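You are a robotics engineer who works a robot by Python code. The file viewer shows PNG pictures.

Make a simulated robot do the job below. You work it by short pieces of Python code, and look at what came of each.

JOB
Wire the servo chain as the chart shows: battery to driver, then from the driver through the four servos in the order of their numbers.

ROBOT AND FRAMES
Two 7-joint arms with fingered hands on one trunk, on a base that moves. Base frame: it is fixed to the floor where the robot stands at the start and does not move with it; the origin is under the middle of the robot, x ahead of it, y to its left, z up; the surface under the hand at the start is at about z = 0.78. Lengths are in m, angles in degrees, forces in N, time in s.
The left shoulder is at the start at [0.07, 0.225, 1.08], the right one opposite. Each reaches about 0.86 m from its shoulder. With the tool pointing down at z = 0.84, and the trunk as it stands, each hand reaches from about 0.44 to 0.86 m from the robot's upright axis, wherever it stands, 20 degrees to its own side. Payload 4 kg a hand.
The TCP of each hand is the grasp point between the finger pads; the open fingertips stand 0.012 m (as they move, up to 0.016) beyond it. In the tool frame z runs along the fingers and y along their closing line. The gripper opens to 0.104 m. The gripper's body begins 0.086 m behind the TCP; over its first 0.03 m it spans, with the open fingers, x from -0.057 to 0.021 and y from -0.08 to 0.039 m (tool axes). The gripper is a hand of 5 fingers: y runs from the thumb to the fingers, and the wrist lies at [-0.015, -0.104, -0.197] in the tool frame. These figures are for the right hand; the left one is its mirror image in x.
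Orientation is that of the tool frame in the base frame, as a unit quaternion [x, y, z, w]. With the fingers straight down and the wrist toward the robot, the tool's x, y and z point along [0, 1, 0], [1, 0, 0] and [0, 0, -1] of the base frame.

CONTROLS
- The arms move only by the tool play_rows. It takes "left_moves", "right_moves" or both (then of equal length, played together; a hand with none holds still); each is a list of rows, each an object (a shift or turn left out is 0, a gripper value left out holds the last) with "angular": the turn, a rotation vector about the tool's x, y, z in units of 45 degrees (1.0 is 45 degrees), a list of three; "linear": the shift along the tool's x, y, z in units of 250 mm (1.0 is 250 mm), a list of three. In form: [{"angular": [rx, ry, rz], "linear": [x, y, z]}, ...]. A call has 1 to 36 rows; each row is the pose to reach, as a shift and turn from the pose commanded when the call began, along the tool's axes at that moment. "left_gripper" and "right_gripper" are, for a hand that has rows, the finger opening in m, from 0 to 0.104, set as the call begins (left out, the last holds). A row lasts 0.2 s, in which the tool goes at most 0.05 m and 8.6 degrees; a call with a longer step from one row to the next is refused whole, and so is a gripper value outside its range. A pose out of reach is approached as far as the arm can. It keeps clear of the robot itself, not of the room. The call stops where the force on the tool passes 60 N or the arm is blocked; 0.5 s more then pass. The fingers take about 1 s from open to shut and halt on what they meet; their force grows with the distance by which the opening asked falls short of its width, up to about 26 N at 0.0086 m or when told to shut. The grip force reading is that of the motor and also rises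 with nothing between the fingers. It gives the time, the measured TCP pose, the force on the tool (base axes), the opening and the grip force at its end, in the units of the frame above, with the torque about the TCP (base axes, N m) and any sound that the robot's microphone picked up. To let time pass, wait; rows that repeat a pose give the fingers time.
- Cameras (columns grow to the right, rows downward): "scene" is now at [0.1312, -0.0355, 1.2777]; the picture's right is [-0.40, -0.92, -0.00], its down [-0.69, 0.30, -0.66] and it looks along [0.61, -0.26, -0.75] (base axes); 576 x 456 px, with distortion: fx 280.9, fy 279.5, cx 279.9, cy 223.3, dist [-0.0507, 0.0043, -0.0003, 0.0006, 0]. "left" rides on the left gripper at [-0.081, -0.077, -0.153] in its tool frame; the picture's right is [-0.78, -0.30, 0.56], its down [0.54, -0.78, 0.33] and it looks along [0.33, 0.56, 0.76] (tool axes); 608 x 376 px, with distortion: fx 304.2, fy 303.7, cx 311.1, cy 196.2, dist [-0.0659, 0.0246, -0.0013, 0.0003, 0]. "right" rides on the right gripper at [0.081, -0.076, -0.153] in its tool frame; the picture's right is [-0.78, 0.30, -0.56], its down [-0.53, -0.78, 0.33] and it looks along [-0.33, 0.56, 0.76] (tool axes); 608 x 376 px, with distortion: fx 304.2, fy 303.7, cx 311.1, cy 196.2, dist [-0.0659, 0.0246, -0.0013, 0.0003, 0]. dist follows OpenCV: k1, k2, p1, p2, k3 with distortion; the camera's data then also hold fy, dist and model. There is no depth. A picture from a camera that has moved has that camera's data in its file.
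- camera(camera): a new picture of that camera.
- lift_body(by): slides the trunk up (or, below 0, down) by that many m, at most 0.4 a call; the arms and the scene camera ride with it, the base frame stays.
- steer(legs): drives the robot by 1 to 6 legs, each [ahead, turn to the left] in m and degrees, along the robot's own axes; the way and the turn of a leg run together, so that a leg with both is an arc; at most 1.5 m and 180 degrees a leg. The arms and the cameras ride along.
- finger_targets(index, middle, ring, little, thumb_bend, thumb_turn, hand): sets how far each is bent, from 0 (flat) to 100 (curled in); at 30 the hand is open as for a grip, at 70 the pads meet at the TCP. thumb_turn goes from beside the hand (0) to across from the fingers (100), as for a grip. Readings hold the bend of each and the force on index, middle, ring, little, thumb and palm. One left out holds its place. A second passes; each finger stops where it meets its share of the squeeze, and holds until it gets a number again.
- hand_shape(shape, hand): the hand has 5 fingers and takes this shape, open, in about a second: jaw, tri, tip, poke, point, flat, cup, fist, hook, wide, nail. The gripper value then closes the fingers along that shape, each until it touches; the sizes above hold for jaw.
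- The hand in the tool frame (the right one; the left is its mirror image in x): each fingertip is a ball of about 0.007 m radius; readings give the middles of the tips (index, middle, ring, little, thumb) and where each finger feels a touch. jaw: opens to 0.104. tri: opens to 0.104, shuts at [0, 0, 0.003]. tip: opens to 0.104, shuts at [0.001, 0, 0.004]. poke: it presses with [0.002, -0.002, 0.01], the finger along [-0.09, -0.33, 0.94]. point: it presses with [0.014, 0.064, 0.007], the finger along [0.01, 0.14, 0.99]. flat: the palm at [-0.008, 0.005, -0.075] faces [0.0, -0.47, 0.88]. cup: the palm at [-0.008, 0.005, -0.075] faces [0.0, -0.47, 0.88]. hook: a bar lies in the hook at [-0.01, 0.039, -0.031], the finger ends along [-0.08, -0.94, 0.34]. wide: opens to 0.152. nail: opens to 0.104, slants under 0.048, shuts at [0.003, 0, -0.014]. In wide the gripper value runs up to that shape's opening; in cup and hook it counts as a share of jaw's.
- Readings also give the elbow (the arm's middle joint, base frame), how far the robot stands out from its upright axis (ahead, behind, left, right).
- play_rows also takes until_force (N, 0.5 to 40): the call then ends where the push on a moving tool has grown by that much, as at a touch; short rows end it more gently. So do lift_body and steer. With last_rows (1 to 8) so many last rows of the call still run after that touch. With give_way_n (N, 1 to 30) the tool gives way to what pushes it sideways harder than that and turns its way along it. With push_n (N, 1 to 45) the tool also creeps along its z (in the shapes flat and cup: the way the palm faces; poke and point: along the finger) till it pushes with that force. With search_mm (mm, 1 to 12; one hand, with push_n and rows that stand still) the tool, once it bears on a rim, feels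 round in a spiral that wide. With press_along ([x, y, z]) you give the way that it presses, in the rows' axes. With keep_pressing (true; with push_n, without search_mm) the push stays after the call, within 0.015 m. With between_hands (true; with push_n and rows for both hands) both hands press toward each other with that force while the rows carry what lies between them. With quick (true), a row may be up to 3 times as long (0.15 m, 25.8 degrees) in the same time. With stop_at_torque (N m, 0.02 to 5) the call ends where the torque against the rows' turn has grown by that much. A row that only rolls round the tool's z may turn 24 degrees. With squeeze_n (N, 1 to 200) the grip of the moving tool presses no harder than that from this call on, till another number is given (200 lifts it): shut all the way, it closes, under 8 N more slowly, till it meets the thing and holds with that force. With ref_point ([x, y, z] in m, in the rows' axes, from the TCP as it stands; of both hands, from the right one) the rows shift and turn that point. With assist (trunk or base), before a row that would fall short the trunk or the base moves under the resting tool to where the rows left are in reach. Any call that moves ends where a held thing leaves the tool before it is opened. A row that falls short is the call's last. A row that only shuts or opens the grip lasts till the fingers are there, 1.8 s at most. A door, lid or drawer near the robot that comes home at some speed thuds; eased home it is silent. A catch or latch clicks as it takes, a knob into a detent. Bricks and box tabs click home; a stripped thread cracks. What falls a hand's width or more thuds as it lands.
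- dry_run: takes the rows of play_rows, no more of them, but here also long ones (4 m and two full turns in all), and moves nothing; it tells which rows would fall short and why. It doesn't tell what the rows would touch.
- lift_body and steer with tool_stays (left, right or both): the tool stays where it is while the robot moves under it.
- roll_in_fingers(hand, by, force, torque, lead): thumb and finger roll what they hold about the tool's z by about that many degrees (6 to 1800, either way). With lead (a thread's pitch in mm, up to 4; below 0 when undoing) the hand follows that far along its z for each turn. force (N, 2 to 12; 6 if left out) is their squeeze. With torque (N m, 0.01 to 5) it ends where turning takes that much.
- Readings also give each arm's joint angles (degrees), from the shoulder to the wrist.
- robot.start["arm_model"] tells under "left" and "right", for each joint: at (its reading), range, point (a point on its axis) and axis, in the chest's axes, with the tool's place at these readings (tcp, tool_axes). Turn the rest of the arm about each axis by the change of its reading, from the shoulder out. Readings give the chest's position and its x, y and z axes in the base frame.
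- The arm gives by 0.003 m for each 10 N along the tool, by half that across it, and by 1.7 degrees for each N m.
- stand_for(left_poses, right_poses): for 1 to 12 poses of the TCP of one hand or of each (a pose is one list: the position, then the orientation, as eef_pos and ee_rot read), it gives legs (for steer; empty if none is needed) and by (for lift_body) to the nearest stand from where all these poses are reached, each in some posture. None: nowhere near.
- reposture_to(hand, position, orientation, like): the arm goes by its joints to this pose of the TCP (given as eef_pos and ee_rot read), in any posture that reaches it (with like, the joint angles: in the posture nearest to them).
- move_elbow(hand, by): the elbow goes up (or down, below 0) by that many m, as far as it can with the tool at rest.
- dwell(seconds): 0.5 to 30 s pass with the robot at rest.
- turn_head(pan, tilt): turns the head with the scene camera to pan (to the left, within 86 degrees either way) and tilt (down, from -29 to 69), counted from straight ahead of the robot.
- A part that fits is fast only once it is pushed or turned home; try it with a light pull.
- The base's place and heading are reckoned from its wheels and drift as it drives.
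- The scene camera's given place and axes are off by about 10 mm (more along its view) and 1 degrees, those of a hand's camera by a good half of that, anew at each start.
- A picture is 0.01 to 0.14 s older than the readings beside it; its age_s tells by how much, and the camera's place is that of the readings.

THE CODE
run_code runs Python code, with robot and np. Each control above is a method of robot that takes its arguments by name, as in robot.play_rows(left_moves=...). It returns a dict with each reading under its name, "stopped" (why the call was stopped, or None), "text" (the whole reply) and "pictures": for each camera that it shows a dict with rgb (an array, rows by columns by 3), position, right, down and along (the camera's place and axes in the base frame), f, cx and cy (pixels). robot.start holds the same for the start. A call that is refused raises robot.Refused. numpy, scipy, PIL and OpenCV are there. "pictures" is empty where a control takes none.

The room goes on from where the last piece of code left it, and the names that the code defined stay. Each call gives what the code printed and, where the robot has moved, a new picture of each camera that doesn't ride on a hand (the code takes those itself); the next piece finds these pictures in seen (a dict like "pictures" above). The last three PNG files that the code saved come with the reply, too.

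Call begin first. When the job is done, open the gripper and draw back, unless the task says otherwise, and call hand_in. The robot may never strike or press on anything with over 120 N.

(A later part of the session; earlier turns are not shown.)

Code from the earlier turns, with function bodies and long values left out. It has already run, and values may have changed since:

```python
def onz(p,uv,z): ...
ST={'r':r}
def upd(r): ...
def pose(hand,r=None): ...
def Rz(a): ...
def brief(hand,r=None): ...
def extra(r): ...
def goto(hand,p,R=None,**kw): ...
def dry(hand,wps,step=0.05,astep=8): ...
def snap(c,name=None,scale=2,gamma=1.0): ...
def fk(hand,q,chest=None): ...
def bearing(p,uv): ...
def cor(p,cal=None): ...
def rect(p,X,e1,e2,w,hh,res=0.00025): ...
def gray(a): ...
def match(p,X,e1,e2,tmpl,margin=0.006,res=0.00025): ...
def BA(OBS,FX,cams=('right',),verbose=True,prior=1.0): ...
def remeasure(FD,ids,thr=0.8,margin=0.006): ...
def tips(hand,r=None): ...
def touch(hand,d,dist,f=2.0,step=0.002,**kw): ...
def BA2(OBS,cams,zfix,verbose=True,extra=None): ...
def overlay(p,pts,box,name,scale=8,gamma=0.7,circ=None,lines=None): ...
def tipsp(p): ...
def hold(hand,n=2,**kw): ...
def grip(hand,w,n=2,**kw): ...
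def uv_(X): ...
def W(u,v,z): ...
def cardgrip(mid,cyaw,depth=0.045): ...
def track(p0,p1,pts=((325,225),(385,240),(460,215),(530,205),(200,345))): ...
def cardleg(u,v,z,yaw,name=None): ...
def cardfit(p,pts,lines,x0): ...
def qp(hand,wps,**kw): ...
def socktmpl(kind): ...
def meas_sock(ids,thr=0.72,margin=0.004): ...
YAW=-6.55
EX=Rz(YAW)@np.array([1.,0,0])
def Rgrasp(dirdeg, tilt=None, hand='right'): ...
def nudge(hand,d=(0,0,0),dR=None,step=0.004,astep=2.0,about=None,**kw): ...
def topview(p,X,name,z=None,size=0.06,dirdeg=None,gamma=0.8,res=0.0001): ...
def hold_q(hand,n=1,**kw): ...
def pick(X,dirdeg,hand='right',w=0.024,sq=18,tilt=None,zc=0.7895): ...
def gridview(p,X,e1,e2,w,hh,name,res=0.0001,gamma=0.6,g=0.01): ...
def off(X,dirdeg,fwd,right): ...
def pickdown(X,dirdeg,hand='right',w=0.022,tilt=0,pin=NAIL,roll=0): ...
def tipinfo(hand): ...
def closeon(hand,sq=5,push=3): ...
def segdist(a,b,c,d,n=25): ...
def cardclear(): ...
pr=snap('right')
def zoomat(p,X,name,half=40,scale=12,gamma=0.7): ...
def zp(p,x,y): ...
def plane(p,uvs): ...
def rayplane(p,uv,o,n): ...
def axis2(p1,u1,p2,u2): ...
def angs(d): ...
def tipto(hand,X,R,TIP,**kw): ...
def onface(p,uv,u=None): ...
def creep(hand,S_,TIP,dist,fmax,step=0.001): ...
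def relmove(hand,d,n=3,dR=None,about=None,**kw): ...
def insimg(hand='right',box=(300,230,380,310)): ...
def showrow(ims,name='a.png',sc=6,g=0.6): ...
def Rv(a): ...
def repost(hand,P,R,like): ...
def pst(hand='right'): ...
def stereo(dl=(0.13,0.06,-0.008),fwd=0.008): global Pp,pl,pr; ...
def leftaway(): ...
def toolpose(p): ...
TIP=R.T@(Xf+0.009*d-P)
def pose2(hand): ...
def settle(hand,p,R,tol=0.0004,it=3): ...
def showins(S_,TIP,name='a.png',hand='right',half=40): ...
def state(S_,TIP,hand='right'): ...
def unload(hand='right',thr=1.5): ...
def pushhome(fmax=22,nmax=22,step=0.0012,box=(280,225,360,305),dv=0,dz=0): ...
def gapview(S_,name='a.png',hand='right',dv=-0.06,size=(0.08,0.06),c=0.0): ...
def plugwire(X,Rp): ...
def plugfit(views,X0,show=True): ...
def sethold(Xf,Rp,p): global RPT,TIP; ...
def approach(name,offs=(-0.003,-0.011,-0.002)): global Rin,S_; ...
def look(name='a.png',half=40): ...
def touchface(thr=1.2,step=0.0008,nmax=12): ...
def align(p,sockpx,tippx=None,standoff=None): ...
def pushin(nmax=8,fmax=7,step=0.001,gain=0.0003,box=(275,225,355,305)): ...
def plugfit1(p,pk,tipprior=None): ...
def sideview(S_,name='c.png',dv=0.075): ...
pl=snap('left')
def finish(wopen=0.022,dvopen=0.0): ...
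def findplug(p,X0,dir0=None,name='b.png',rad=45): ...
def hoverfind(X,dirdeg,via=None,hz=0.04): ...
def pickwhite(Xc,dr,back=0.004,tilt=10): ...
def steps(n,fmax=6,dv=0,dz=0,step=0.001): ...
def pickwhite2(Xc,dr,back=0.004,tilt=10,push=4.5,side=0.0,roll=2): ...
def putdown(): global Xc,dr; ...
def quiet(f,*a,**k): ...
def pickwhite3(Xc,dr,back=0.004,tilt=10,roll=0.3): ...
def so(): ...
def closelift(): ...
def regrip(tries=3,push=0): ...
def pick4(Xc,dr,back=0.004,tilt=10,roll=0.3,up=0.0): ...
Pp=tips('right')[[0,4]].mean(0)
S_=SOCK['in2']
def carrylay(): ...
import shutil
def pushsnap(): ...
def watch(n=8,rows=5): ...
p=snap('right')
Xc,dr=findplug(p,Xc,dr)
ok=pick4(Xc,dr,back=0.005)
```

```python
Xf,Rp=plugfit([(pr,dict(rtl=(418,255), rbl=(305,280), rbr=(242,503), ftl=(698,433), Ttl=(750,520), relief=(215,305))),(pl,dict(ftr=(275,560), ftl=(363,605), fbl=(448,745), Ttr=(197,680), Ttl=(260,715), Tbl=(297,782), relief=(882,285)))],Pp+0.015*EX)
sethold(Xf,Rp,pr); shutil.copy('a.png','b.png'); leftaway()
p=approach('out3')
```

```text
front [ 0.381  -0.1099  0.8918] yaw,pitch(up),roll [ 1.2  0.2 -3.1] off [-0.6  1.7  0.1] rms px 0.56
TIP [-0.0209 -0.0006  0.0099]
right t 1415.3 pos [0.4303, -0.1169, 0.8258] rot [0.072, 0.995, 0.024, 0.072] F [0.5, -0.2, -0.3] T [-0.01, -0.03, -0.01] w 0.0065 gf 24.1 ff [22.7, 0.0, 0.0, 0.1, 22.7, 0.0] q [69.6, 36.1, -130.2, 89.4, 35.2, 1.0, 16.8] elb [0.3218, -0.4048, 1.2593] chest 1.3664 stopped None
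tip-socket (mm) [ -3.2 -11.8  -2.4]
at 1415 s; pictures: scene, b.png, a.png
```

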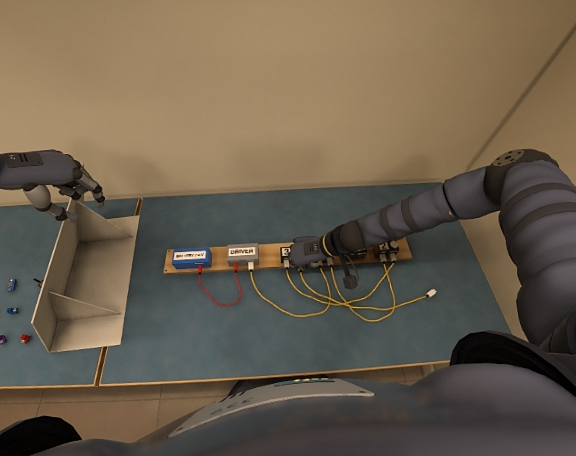

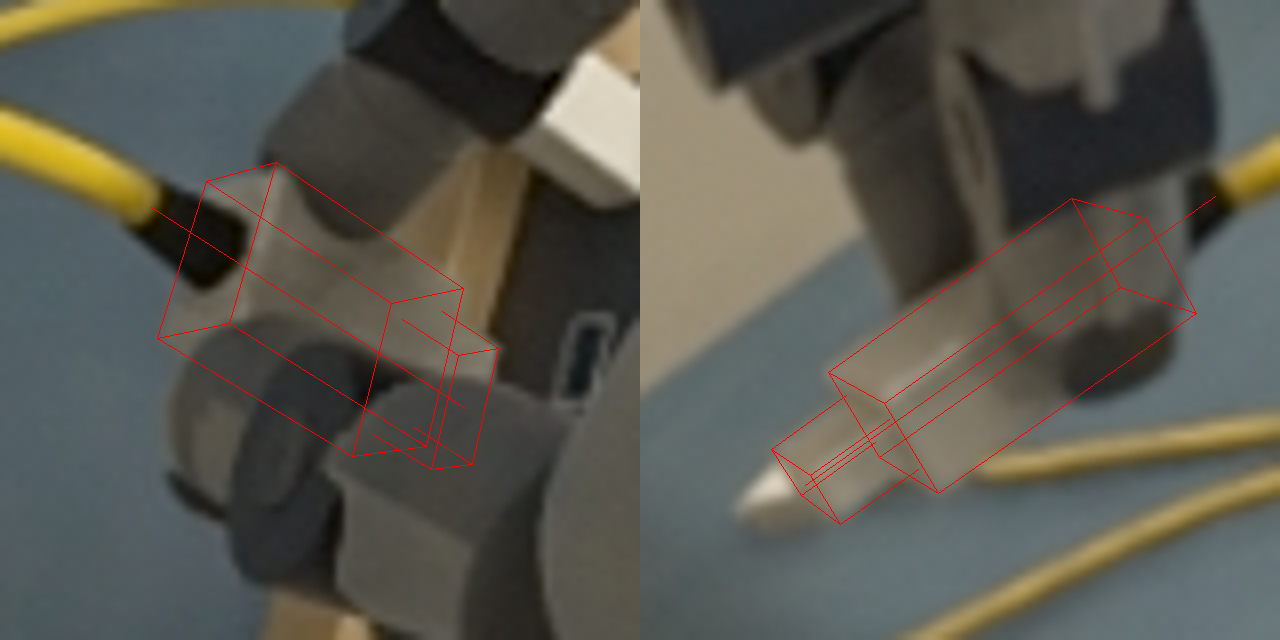

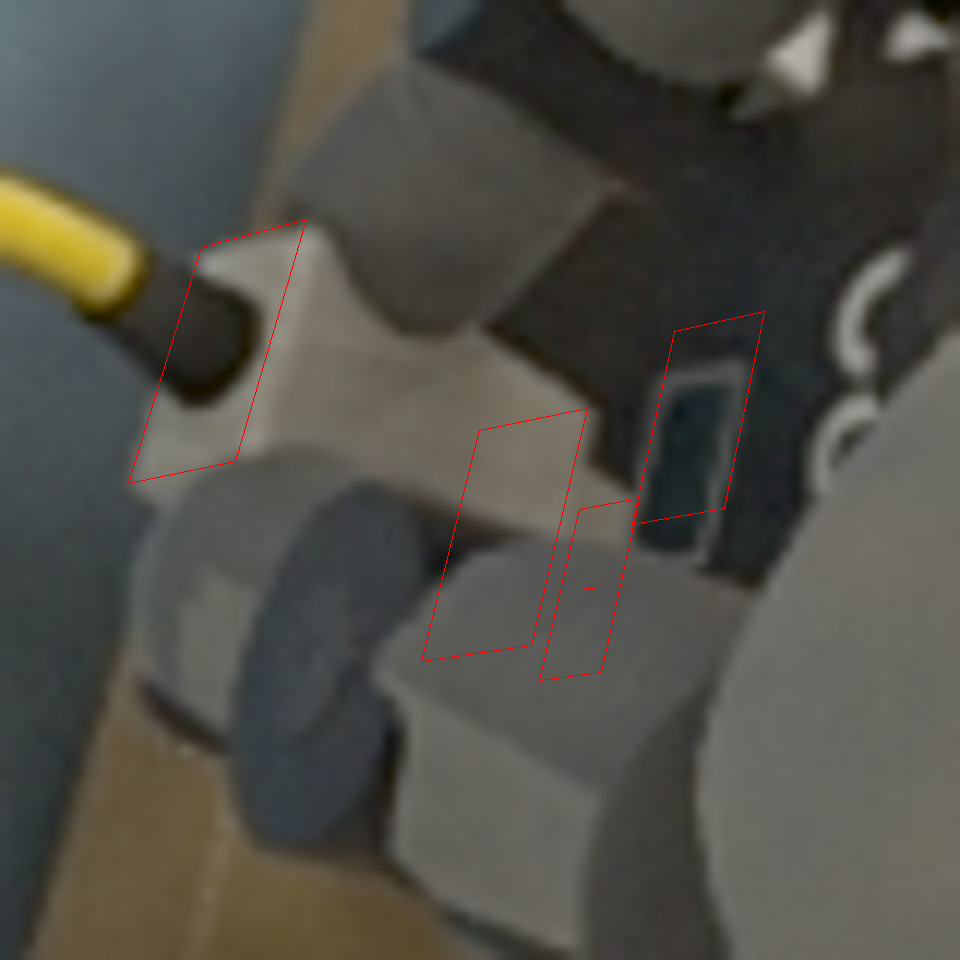

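```python
dl=align(p,(683,468),tippx=(594,580),standoff=0.003)
P,R=pose('right'); T=P+R@TIP
relmove('right',W(0,dl[1]/2,dl[2]),dR=Rz(-2.0),about=T); relmove('right',W(0,dl[1]/2,0)); hold_q('right',3); state(S_,TIP); p=look()
```

```text
offset mm [3. 8. 2.]
tip-sock [-3.6 -1.5  0.2] F [0.2 0.1 0.1] ff [23.1, 0.0, 0.0, 0.1, 23.2, 0.1] w 0.0065
tip-socket (mm) [-3.6 -1.5  0.2]
at 1417 s; pictures: scene, a.png
```

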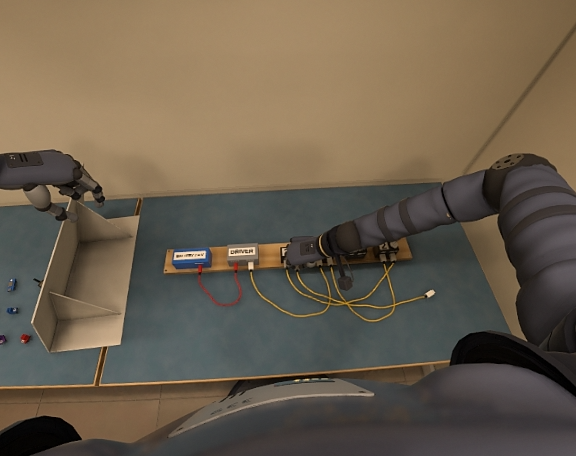

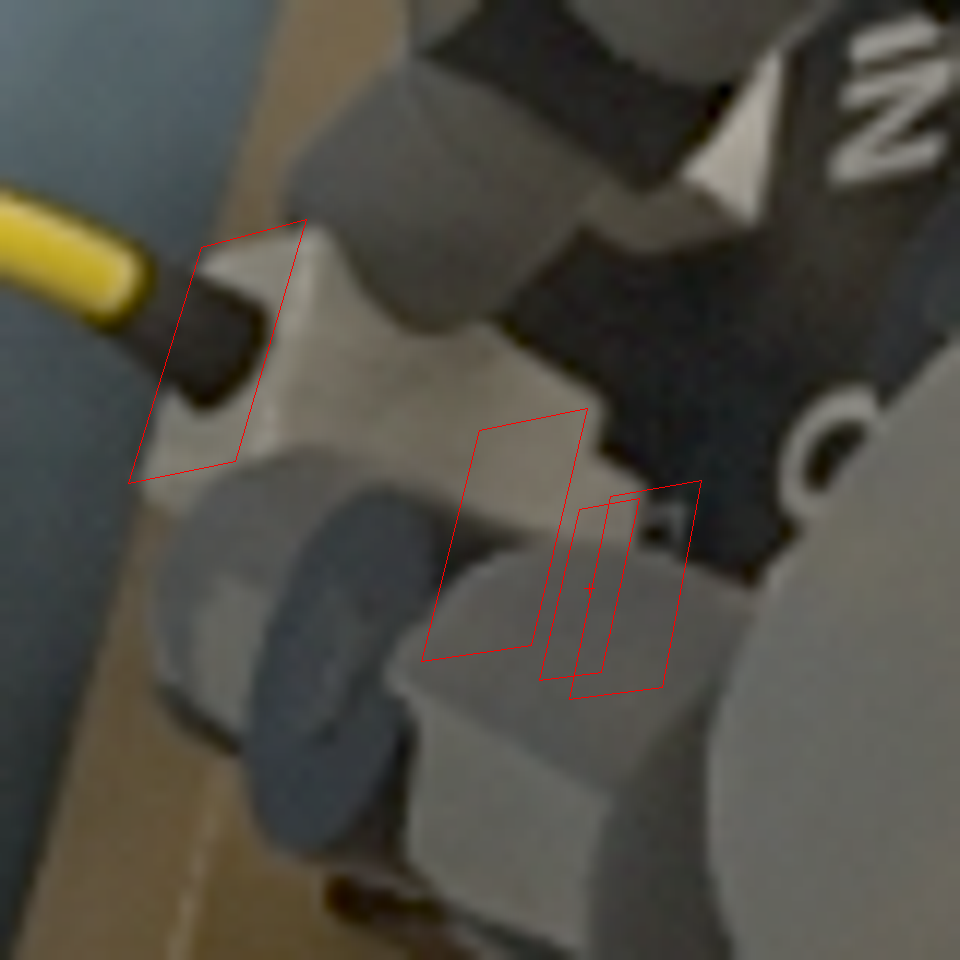

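```python
P,R=pose('right'); T=P+R@TIP
relmove('right',W(0,-0.0012,0),dR=Rz(-1.0),about=T); hold_q('right',10); p=look('b.png'); hold_q('right',10); p=look()
```

```text
tip-socket (mm) [-3.3 -3.7  0.9]
tip-socket (mm) [-3.3 -3.7  0.9]
at 1422 s; pictures: scene, b.png, a.png
```

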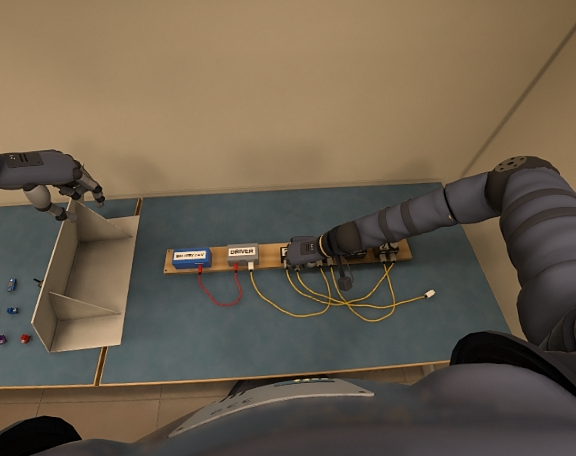

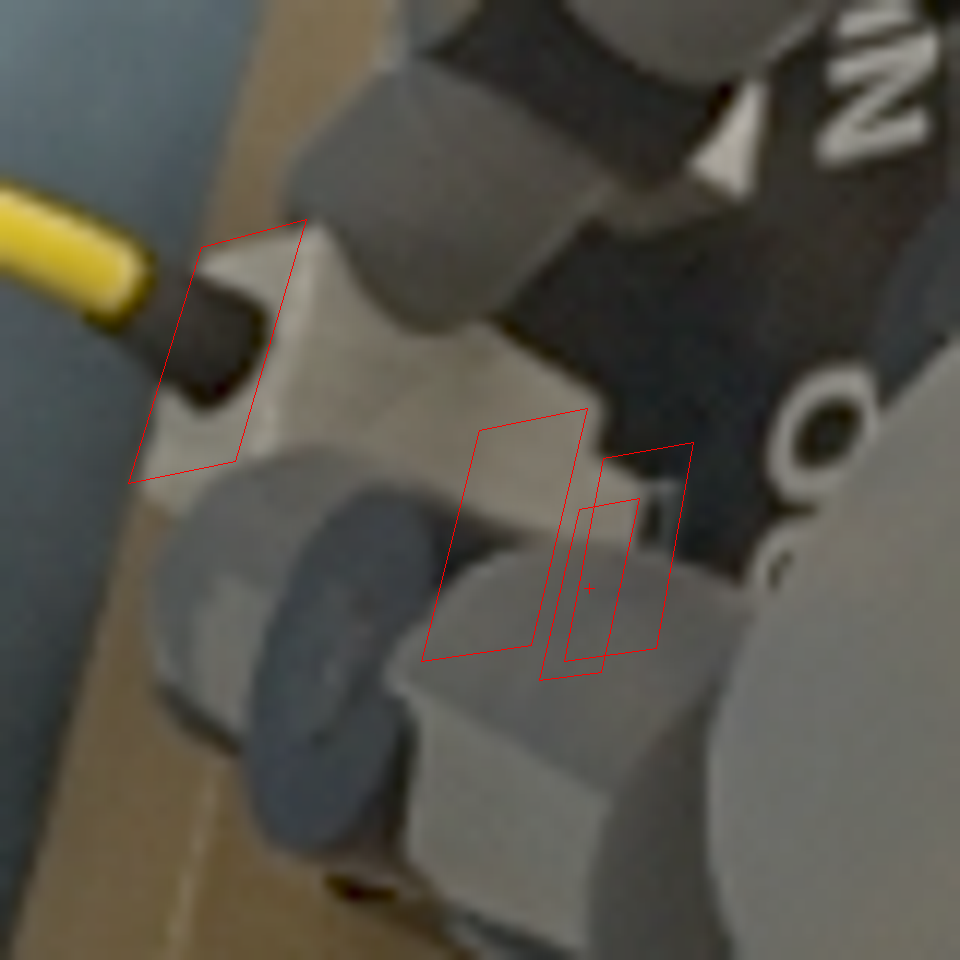

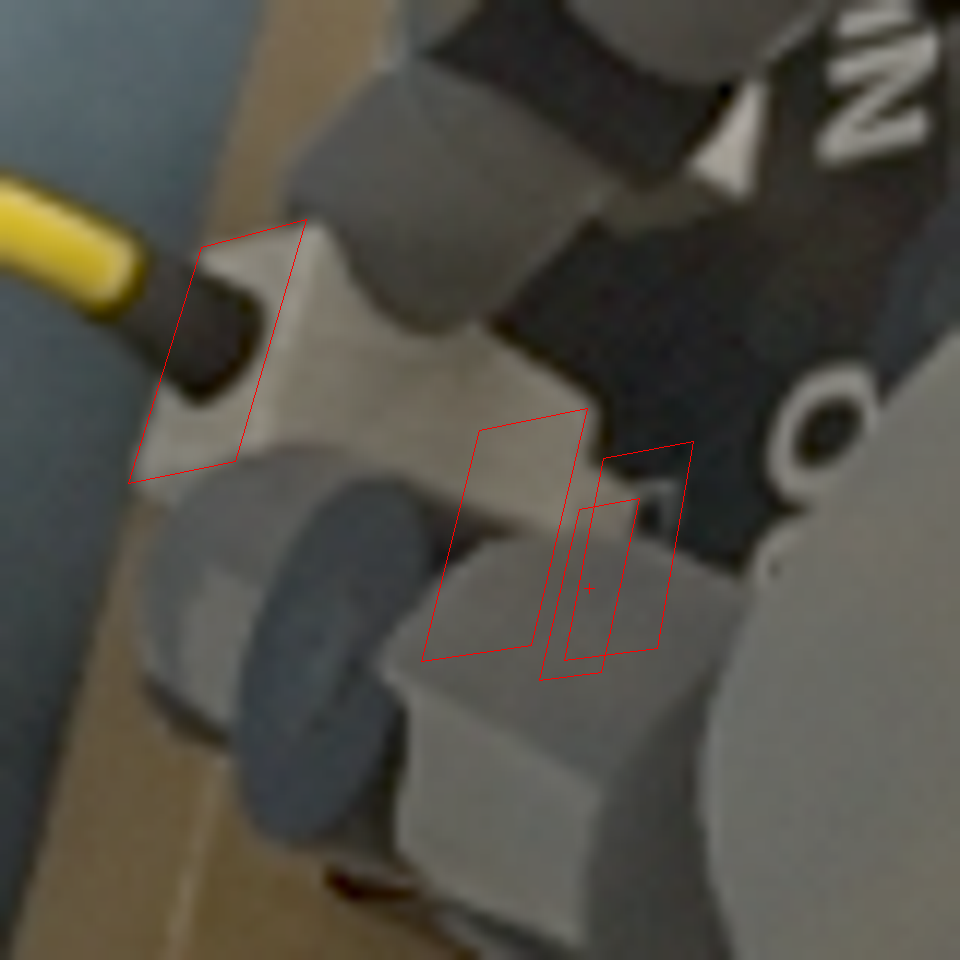

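```python
relmove('right',W(0,0.0004,-0.0007)); steps(8,fmax=2.5); p=look()
```

```text
tip-sock [-0.2 -3.1 -0.9] F [ 0.1  0.  -0.3] ff [23.1, 0.1, 0.1, 0.1, 23.0, 0.1] w 0.0059
tip-sock [-0.4 -3.  -0. ] F [-0.  -0.2  0.1] ff [23.0, 0.0, 0.1, 0.0, 23.1, 0.1] w 0.0059
tip-sock [-0.7 -2.5 -0.1] F [-0.7 -0.4  0. ] ff [23.2, 0.0, 0.0, 0.0, 23.1, 0.0] w 0.0059
tip-sock [ 0.5 -1.9 -1.7] F [-1.5  0.7  0.5] ff [24.1, 0.0, 0.0, 0.1, 23.5, 0.1] w 0.006
tip-sock [ 0.8 -2.1 -1.6] F [-2.7  0.9  0. ] ff [24.6, 0.0, 0.1, 0.1, 24.2, 0.0] w 0.0065
tip-socket (mm) [ 0.8 -2.1 -1.6]
at 1428 s; pictures: scene, a.png
```

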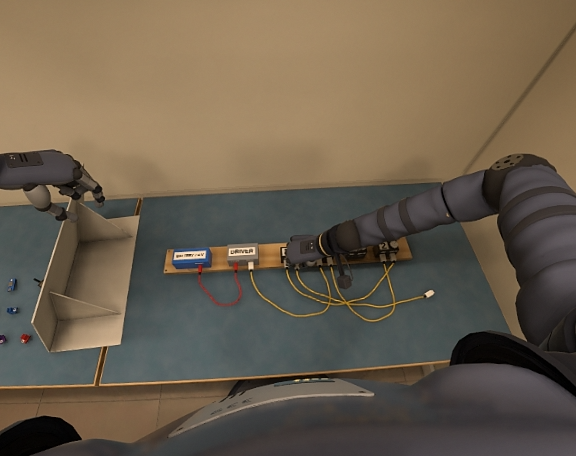

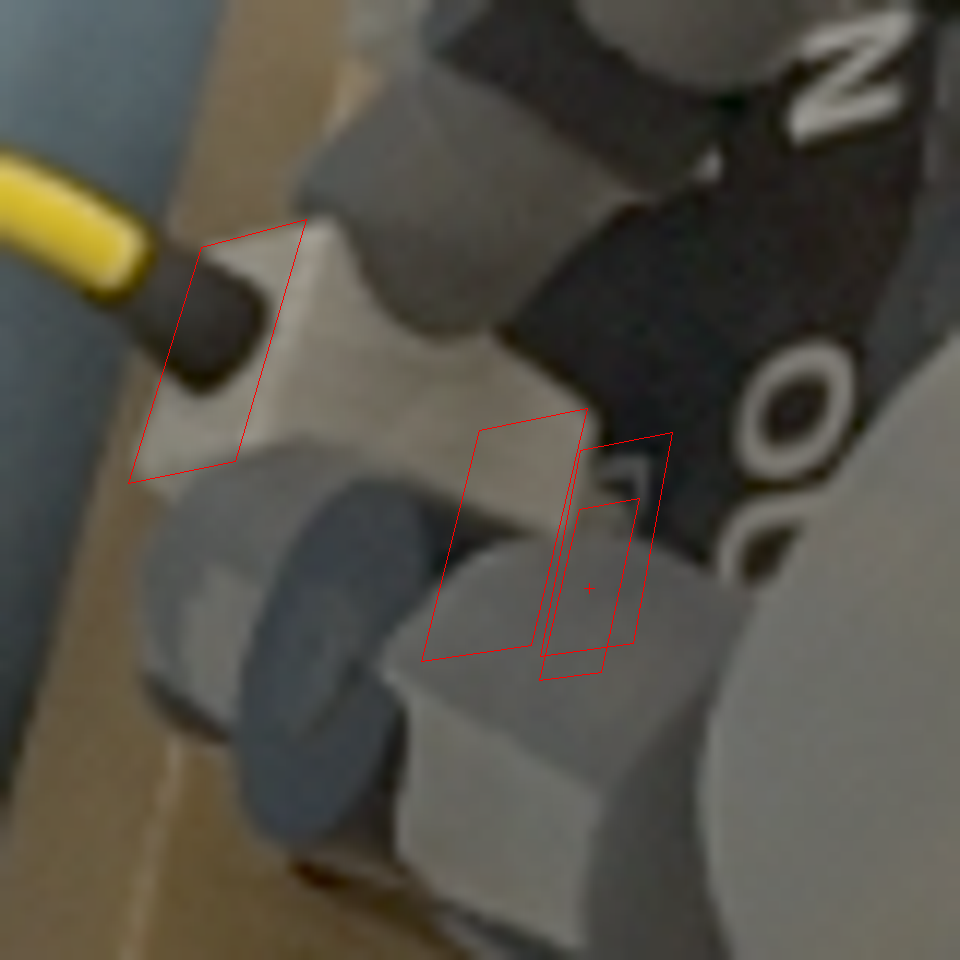

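```python
relmove('right',W(-0.0035,0,0),n=3); hold_q('right',3); state(S_,TIP); p=look('b.png')
relmove('right',W(0,0.0012,0),n=3); hold_q('right',3); state(S_,TIP); p=look()
```

```text
tip-sock [-1.8 -2.6 -1. ] F [-0.  -0.4 -0.5] ff [23.8, 0.1, 0.0, 0.1, 24.1, 0.1] w 0.0066
tip-socket (mm) [-1.8 -2.6 -1. ]
tip-sock [-1.  -1.6 -0.3] F [-0.5 -0.5 -0.2] ff [23.5, 0.0, 0.1, 0.0, 24.1, 0.1] w 0.0065
tip-socket (mm) [-1.  -1.6 -0.3]
at 1431 s; pictures: scene, b.png, a.png
```

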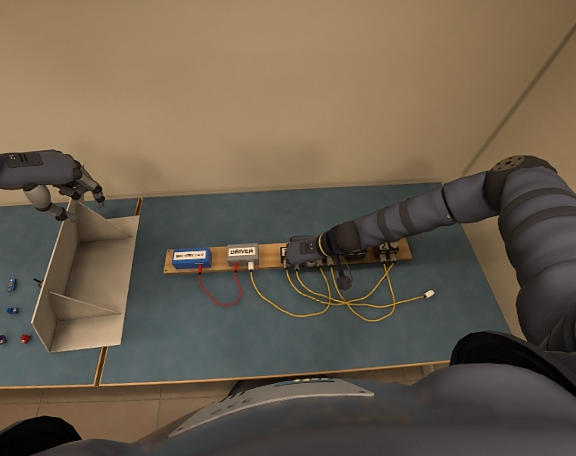

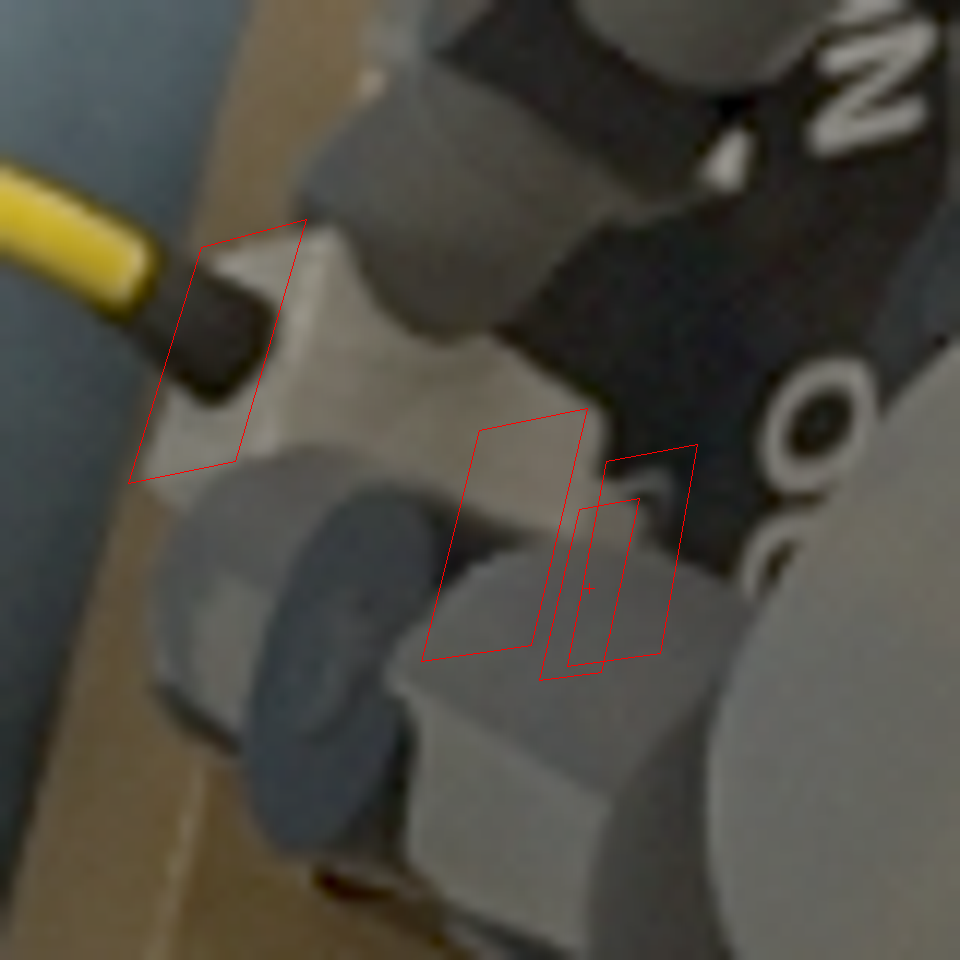

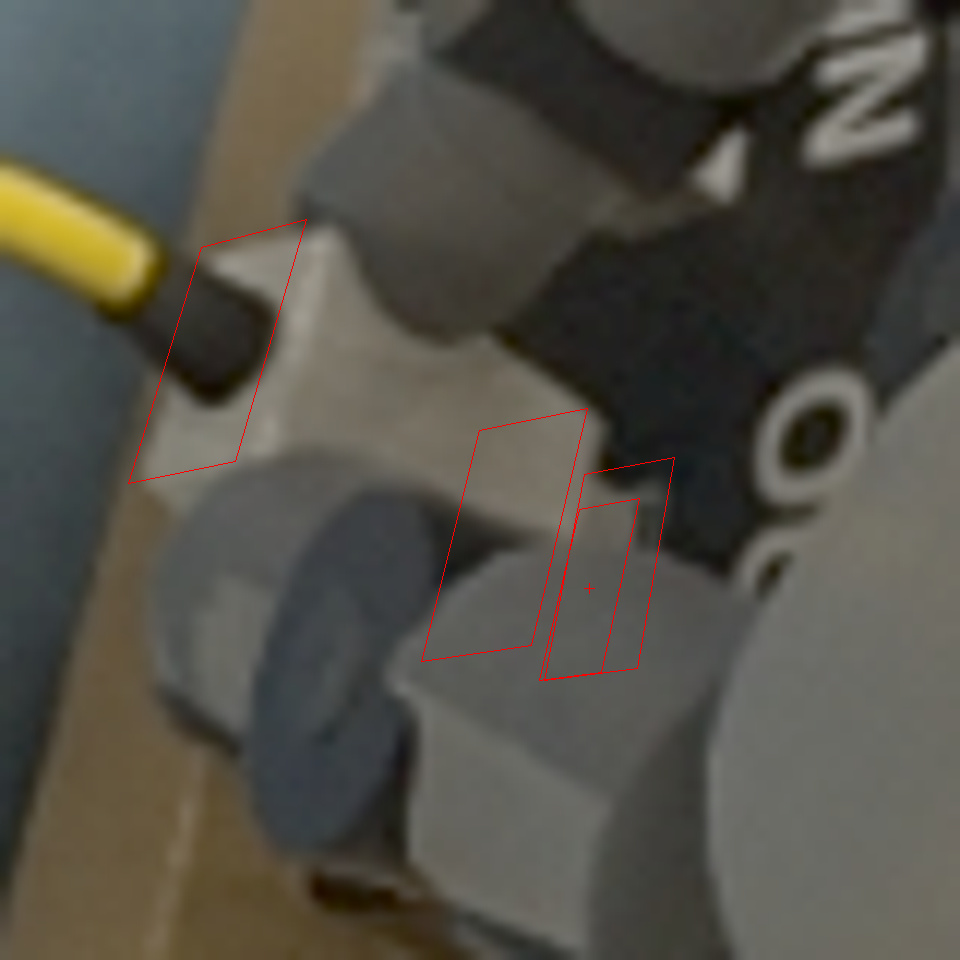

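```python
steps(7,fmax=3.5); p=look()
```

```text
tip-sock [-0.4 -1.1 -0.6] F [-1.4 -0.3 -0.1] ff [23.8, 0.1, 0.1, 0.1, 24.1, 0.0] w 0.0065
tip-sock [-1.5 -2.8 -1.1] F [-1.9  0.2 -0.2] ff [24.2, 0.0, 0.0, 0.1, 23.7, 0.0] w 0.0065
tip-sock [-1.2 -2.7 -1. ] F [-2.4  0.5  0.1] ff [24.2, 0.1, 0.0, 0.0, 24.0, 0.1] w 0.0065
tip-sock [ 0.9 -2.2 -0.7] F [-3.4  0.3  0.3] ff [24.3, 0.0, 0.0, 0.0, 24.0, 0.0] w 0.0065
tip-sock [ 1.2 -2.3 -0.6] F [-3.9  0.3  0.1] ff [24.3, 0.0, 0.1, 0.0, 24.1, 0.1] w 0.0065
tip-socket (mm) [ 1.2 -2.3 -0.6]
at 1435 s; pictures: scene, a.png
```

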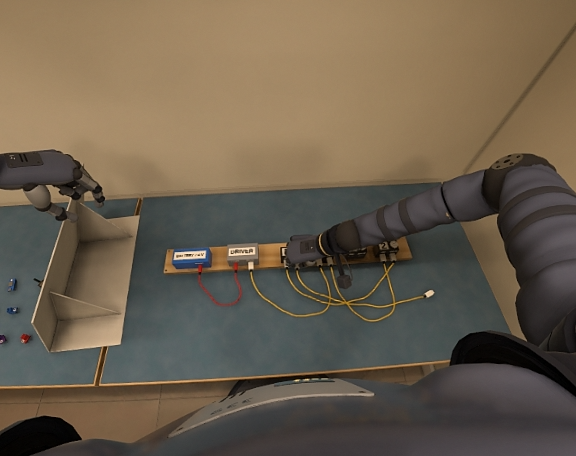

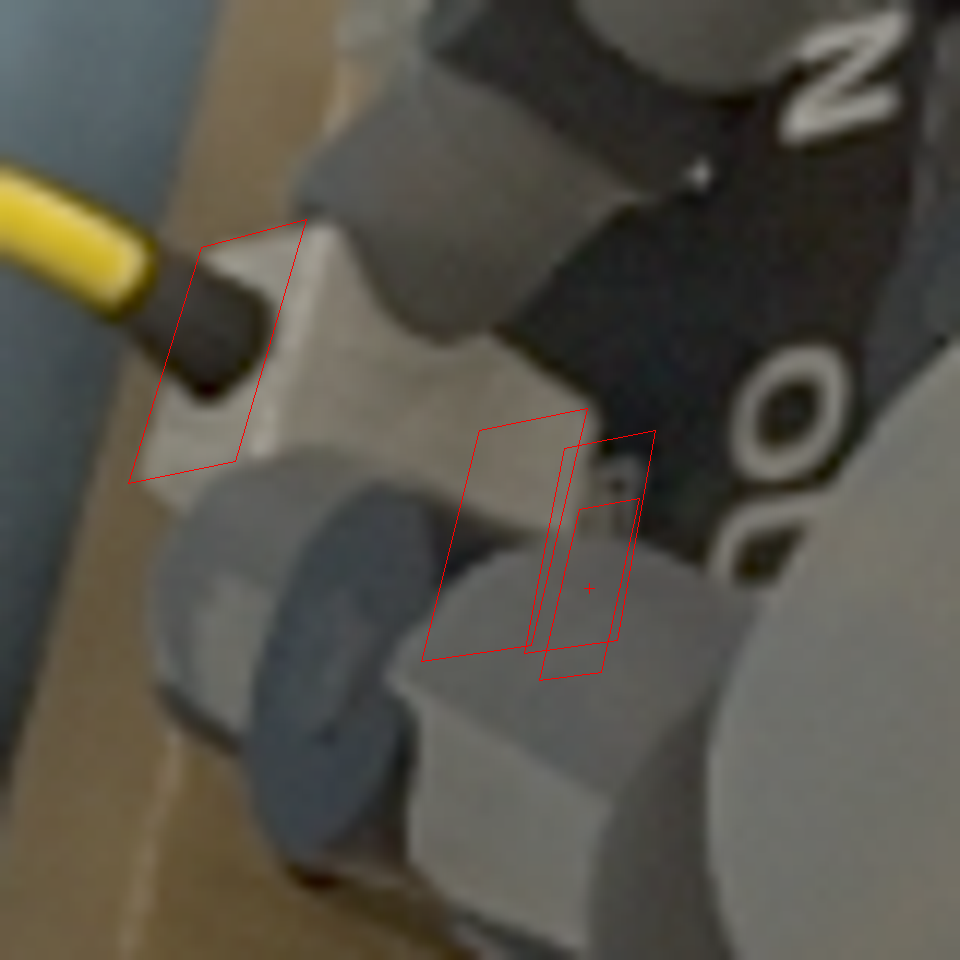

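```python
h=steps(6,fmax=7,dz=-0.0001,dv=0.0001); look('b.png')
if not h and abs(uv_(ST['r']['right_mean force'])[1:]).max()<2.5 and ST['r']['right_finger forces'][0]>15: h=steps(7,fmax=13,dz=-0.0001)
print(h); p=look()
```

```text
tip-sock [ 2.1 -1.9  0.1] F [-5.6  0.1  0.4] ff [22.9, 0.0, 0.0, 0.0, 23.4, 0.0] w 0.0062
tip-sock [ 2.1 -1.1  0.2] F [-7.4 -1.1  1.2] ff [22.8, 0.0, 0.0, 0.1, 24.2, 0.1] w 0.0061
tip-socket (mm) [ 2.1 -1.1  0.2]
tip-sock [ 2.2 -1.2  0.5] F [-7.9 -0.5  0.9] ff [23.0, 0.0, 0.1, 0.0, 23.7, 0.0] w 0.0061
tip-sock [ 4.3 -2.8  1.1] F [-8.  -0.7  1.1] ff [23.2, 0.1, 0.0, 0.1, 23.7, 0.0] w 0.0061
tip-sock [ 4.6 -2.  -1.3] F [-8.5 -0.6  1.1] ff [22.9, 0.0, 0.0, 0.0, 24.2, 0.1] w 0.0061
['heard: snap']
tip-sock [ 4.8 -1.8 -0.8] F [-7.9 -1.5  1.5] ff [22.8, 0.0, 0.0, 0.0, 24.9, 0.0] w 0.0061
True
tip-socket (mm) [ 4.8 -1.8 -0.8]
at 1441 s; pictures: scene, b.png, a.png
```

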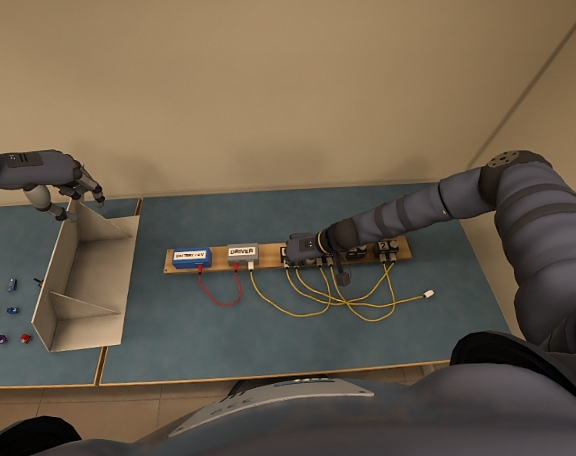

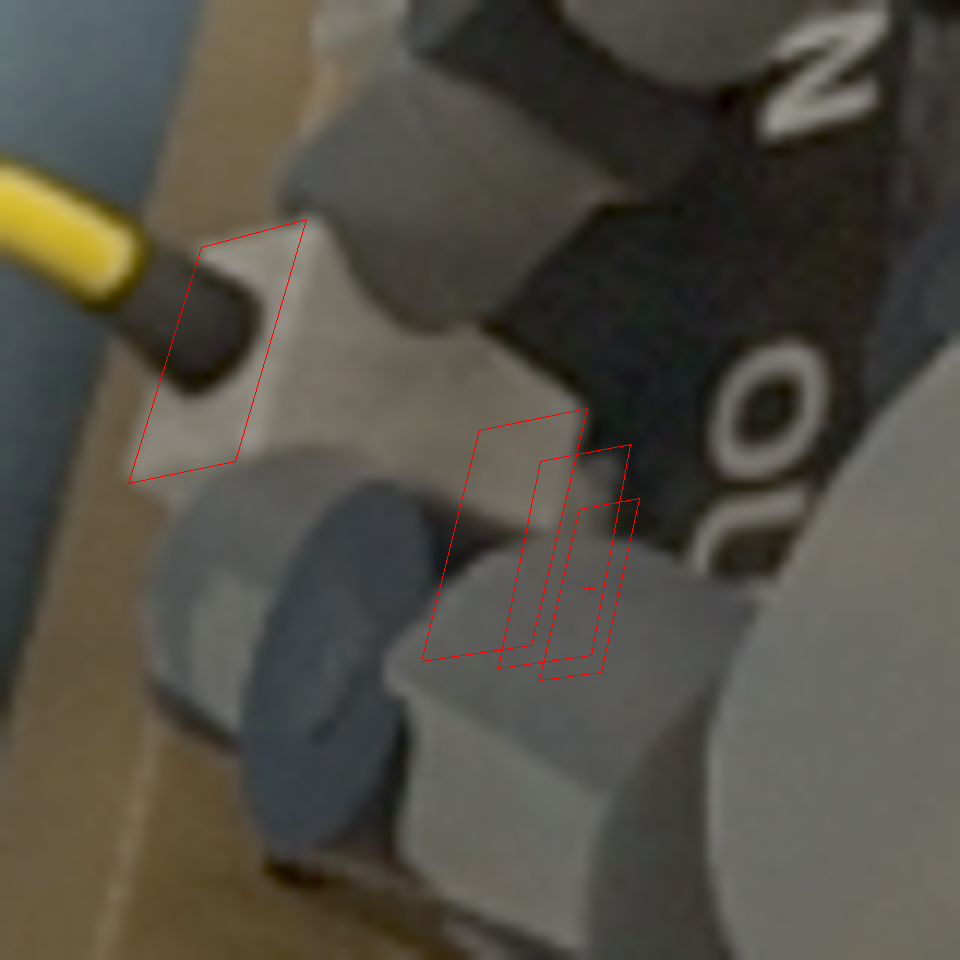

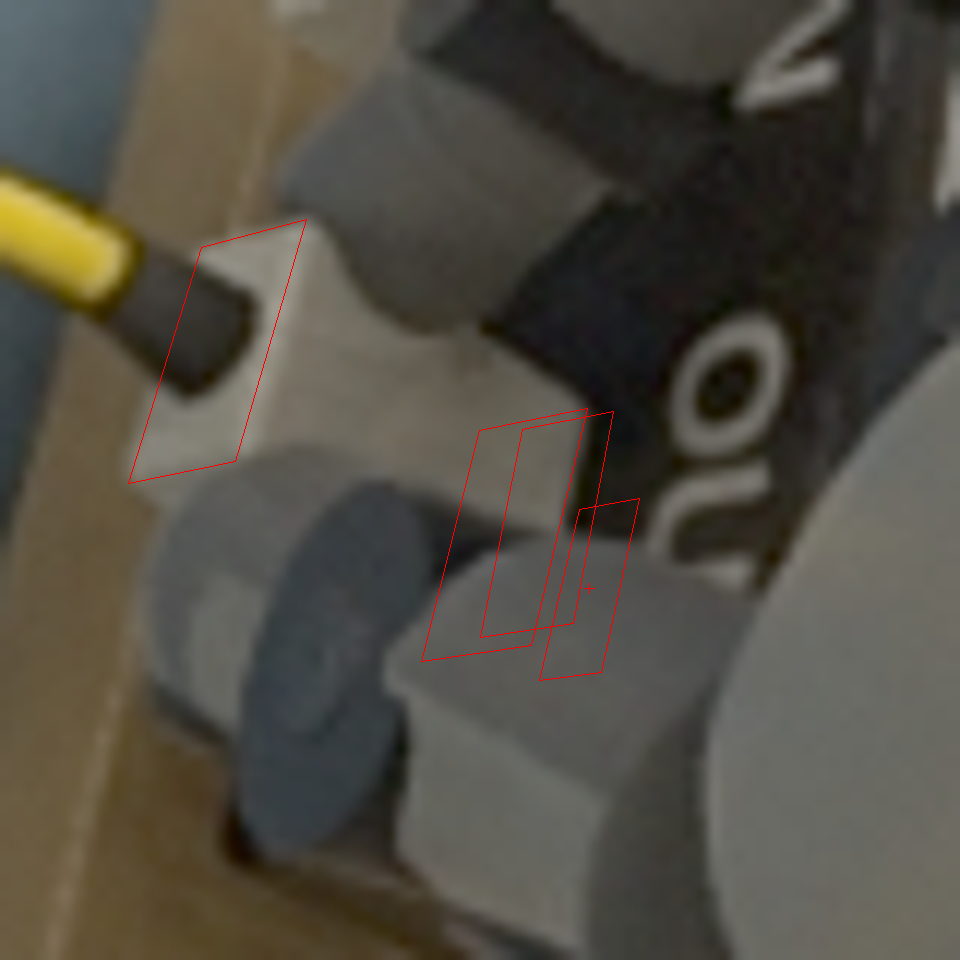

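```python
finish(wopen=0.017,dvopen=-0.002)
p,_=gapview(S_,name='c.png',c=0.015,size=(0.10,0.07))
sp=snap('scene'); X=onz(sp,(430,294),0.777); print(X,uv_(X))
Xc,dr=hoverfind(X,-75,via=[(W(0.45,-0.30,0.95),Rgrasp(-30,10))]); so()
```

```text
pressed [-11.7  -1.    2.2]
unloaded 8 [ 0.3 -2.  -0. ] [22.5, 0.0, 0.1, 0.1, 24.7, 0.0]
pull [ 3.1 -2.3 -0.5] [20.9, 0.0, 0.0, 0.0, 22.8, 0.1]
w 0.0153 gf 0.0 ff [0.5, 0.1, 0.0, 0.0, 0.0, 0.0] tips [0.0006, 0.0145, 0.0035] [-0.0012, -0.0172, 0.0031] z [0.8216 0.8205] F [-0.9, -1.2, -0.2]
[ 0.2928 -0.4753  0.777 ] [ 0.3451 -0.4388  0.777 ]
right t 1463.6 pos [0.2941, -0.4734, 0.8331] rot [0.604, 0.792, -0.054, 0.07] F [0.4, 0.5, 0.2] T [0.01, -0.03, -0.03] w 0.0391 gf 0.1 ff [0.0, 0.1, 0.0, 0.1, 0.1, 0.1] q [59.5, 83.3, -133.5, 101.7, -53.9, -27.5, 126.8] elb [0.1095, -0.5512, 1.3233] chest 1.3598 stopped None
centre [ 0.3465 -0.4282  0.    ] dir -75.1 cost 0.049
stands out [0.518, 0.27, 0.615, 0.614] elbow [ 0.1717 -0.5351  1.3233]
at 1464 s; pictures: scene, c.png, a.png, b.png
```

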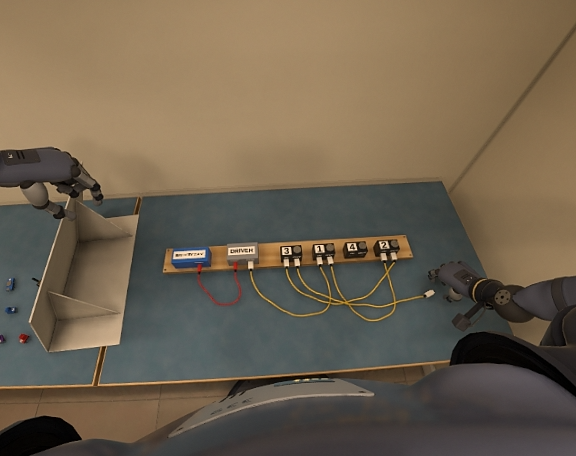

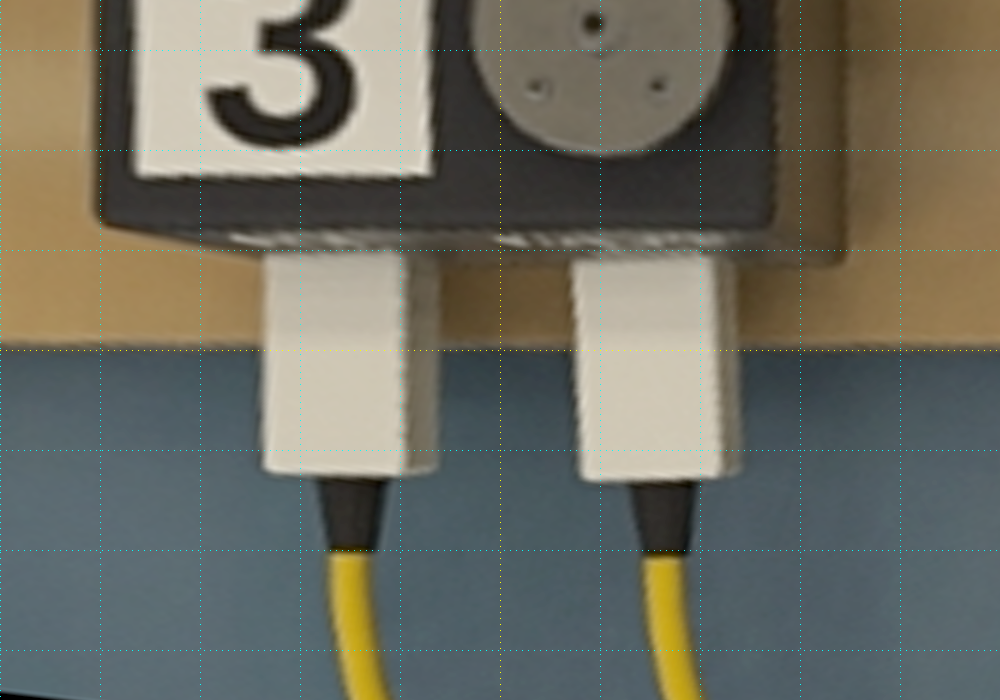

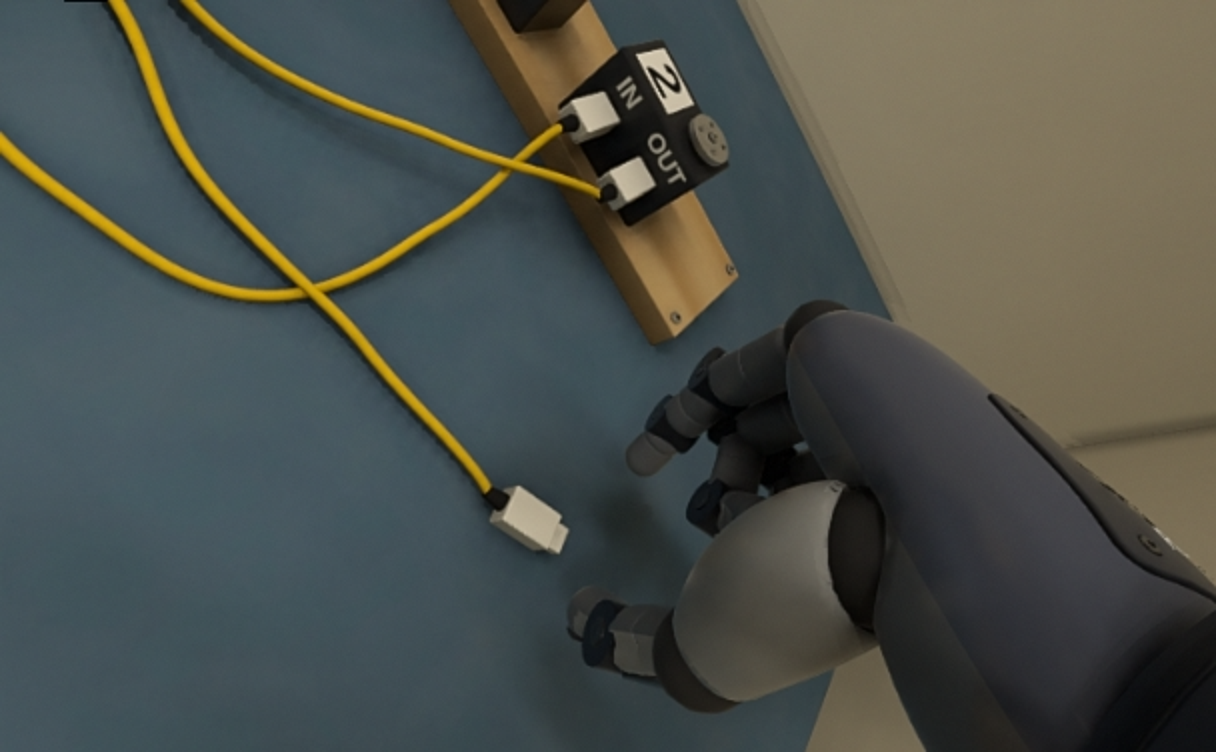

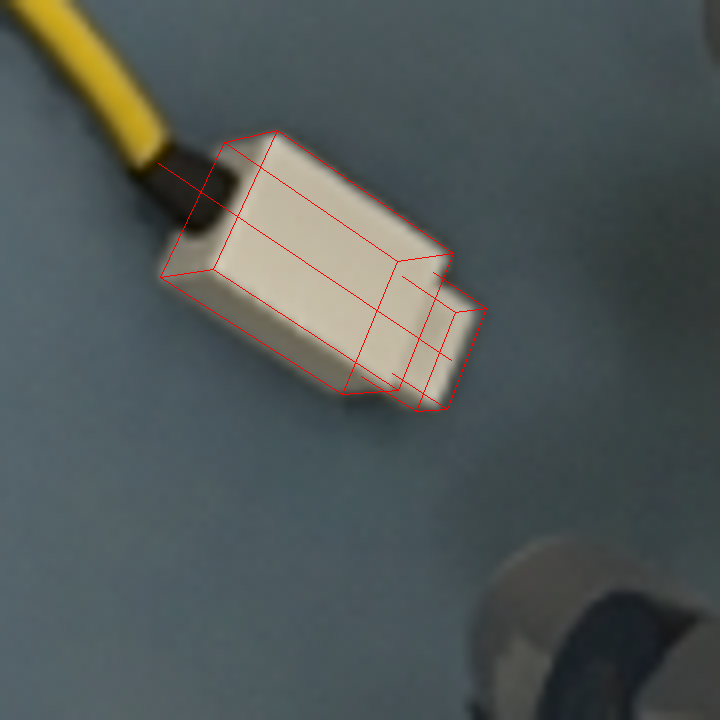

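```python
ok=pick4(Xc,dr,back=0.005); print(ok)
if not ok: regrip(3)
```

```text
touch at [[0.31158040887425736, -0.4549354055382206, 0.7890115279048491], [0.27577543118774894, -0.4646470748750484, 0.7900871912168345]] [0.0, 0.1, 0.0, 0.0, 0.6, 0.1] True
rest force [0.03, -0.07, 0.47] [0.0, 0.0, 0.0, 0.0, 0.1, 0.1]
w 0.0104 gf 5.5 ff [6.9, 0.0, 0.0, 0.0, 5.8, 0.1] tips [0.0011, 0.0111, 0.0048] [0.0007, -0.0126, 0.0026] z [0.788  0.7904] F [-0.4, 0.2, 0.6]
w 0.0104 gf 6.8 ff [5.6, 0.1, 0.0, 0.0, 5.7, 0.0] tips [0.0011, 0.0111, 0.0048] [0.0007, -0.0126, 0.0026] z [0.7914 0.7938] F [-0.2, -0.5, -0.1]
w 0.0083 gf 19.9 ff [19.3, 0.0, 0.0, 0.0, 19.4, 0.0] tips [0.0017, 0.0109, 0.004] [0.0033, -0.0115, 0.0026] z [0.7981 0.7993] F [0.3, 0.7, -1.4]
True
at 1481 s; pictures: scene, c.png
```

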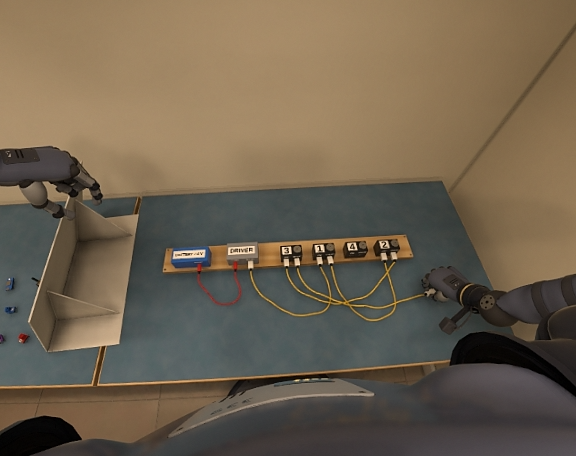

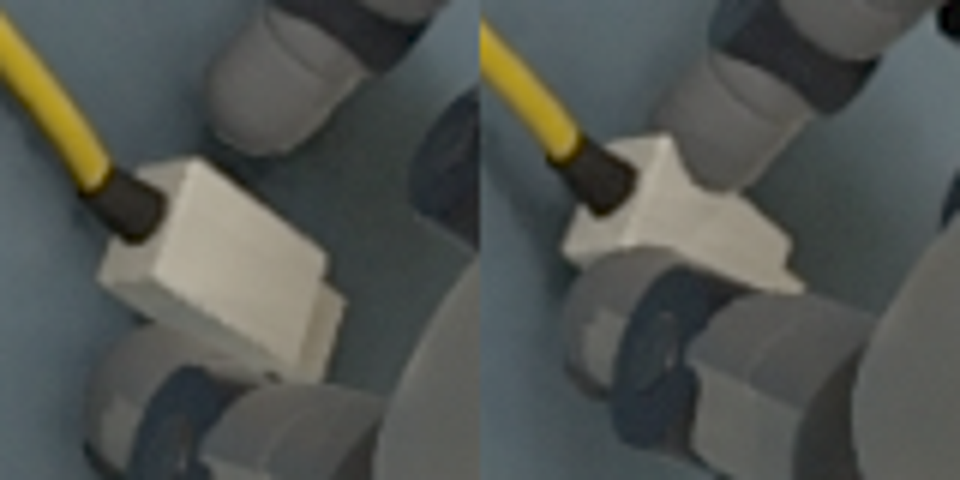

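```python
hold_q('right',5,right_gripper=0.0,squeeze_n=24); ims=[]
for k in range(2):
    upd(robot.dwell(seconds=3)); tipinfo('right'); ims.append(insimg(box=(275,225,355,305)))
showrow(ims,'c.png')
```

```text
w 0.0073 gf 23.6 ff [23.4, 0.1, 0.0, 0.1, 23.4, 0.0] tips [0.0016, 0.0111, 0.0048] [-0.0014, -0.0111, 0.003] z [0.7973 0.7997] F [-0.3, -0.3, -0.2]
w 0.0072 gf 24.1 ff [23.1, 0.1, 0.0, 0.0, 23.0, 0.1] tips [0.0016, 0.0111, 0.0048] [-0.0001, -0.0112, 0.0028] z [0.7974 0.7997] F [0.3, -0.4, 0.0]
at 1488 s; pictures: scene, c.png
```

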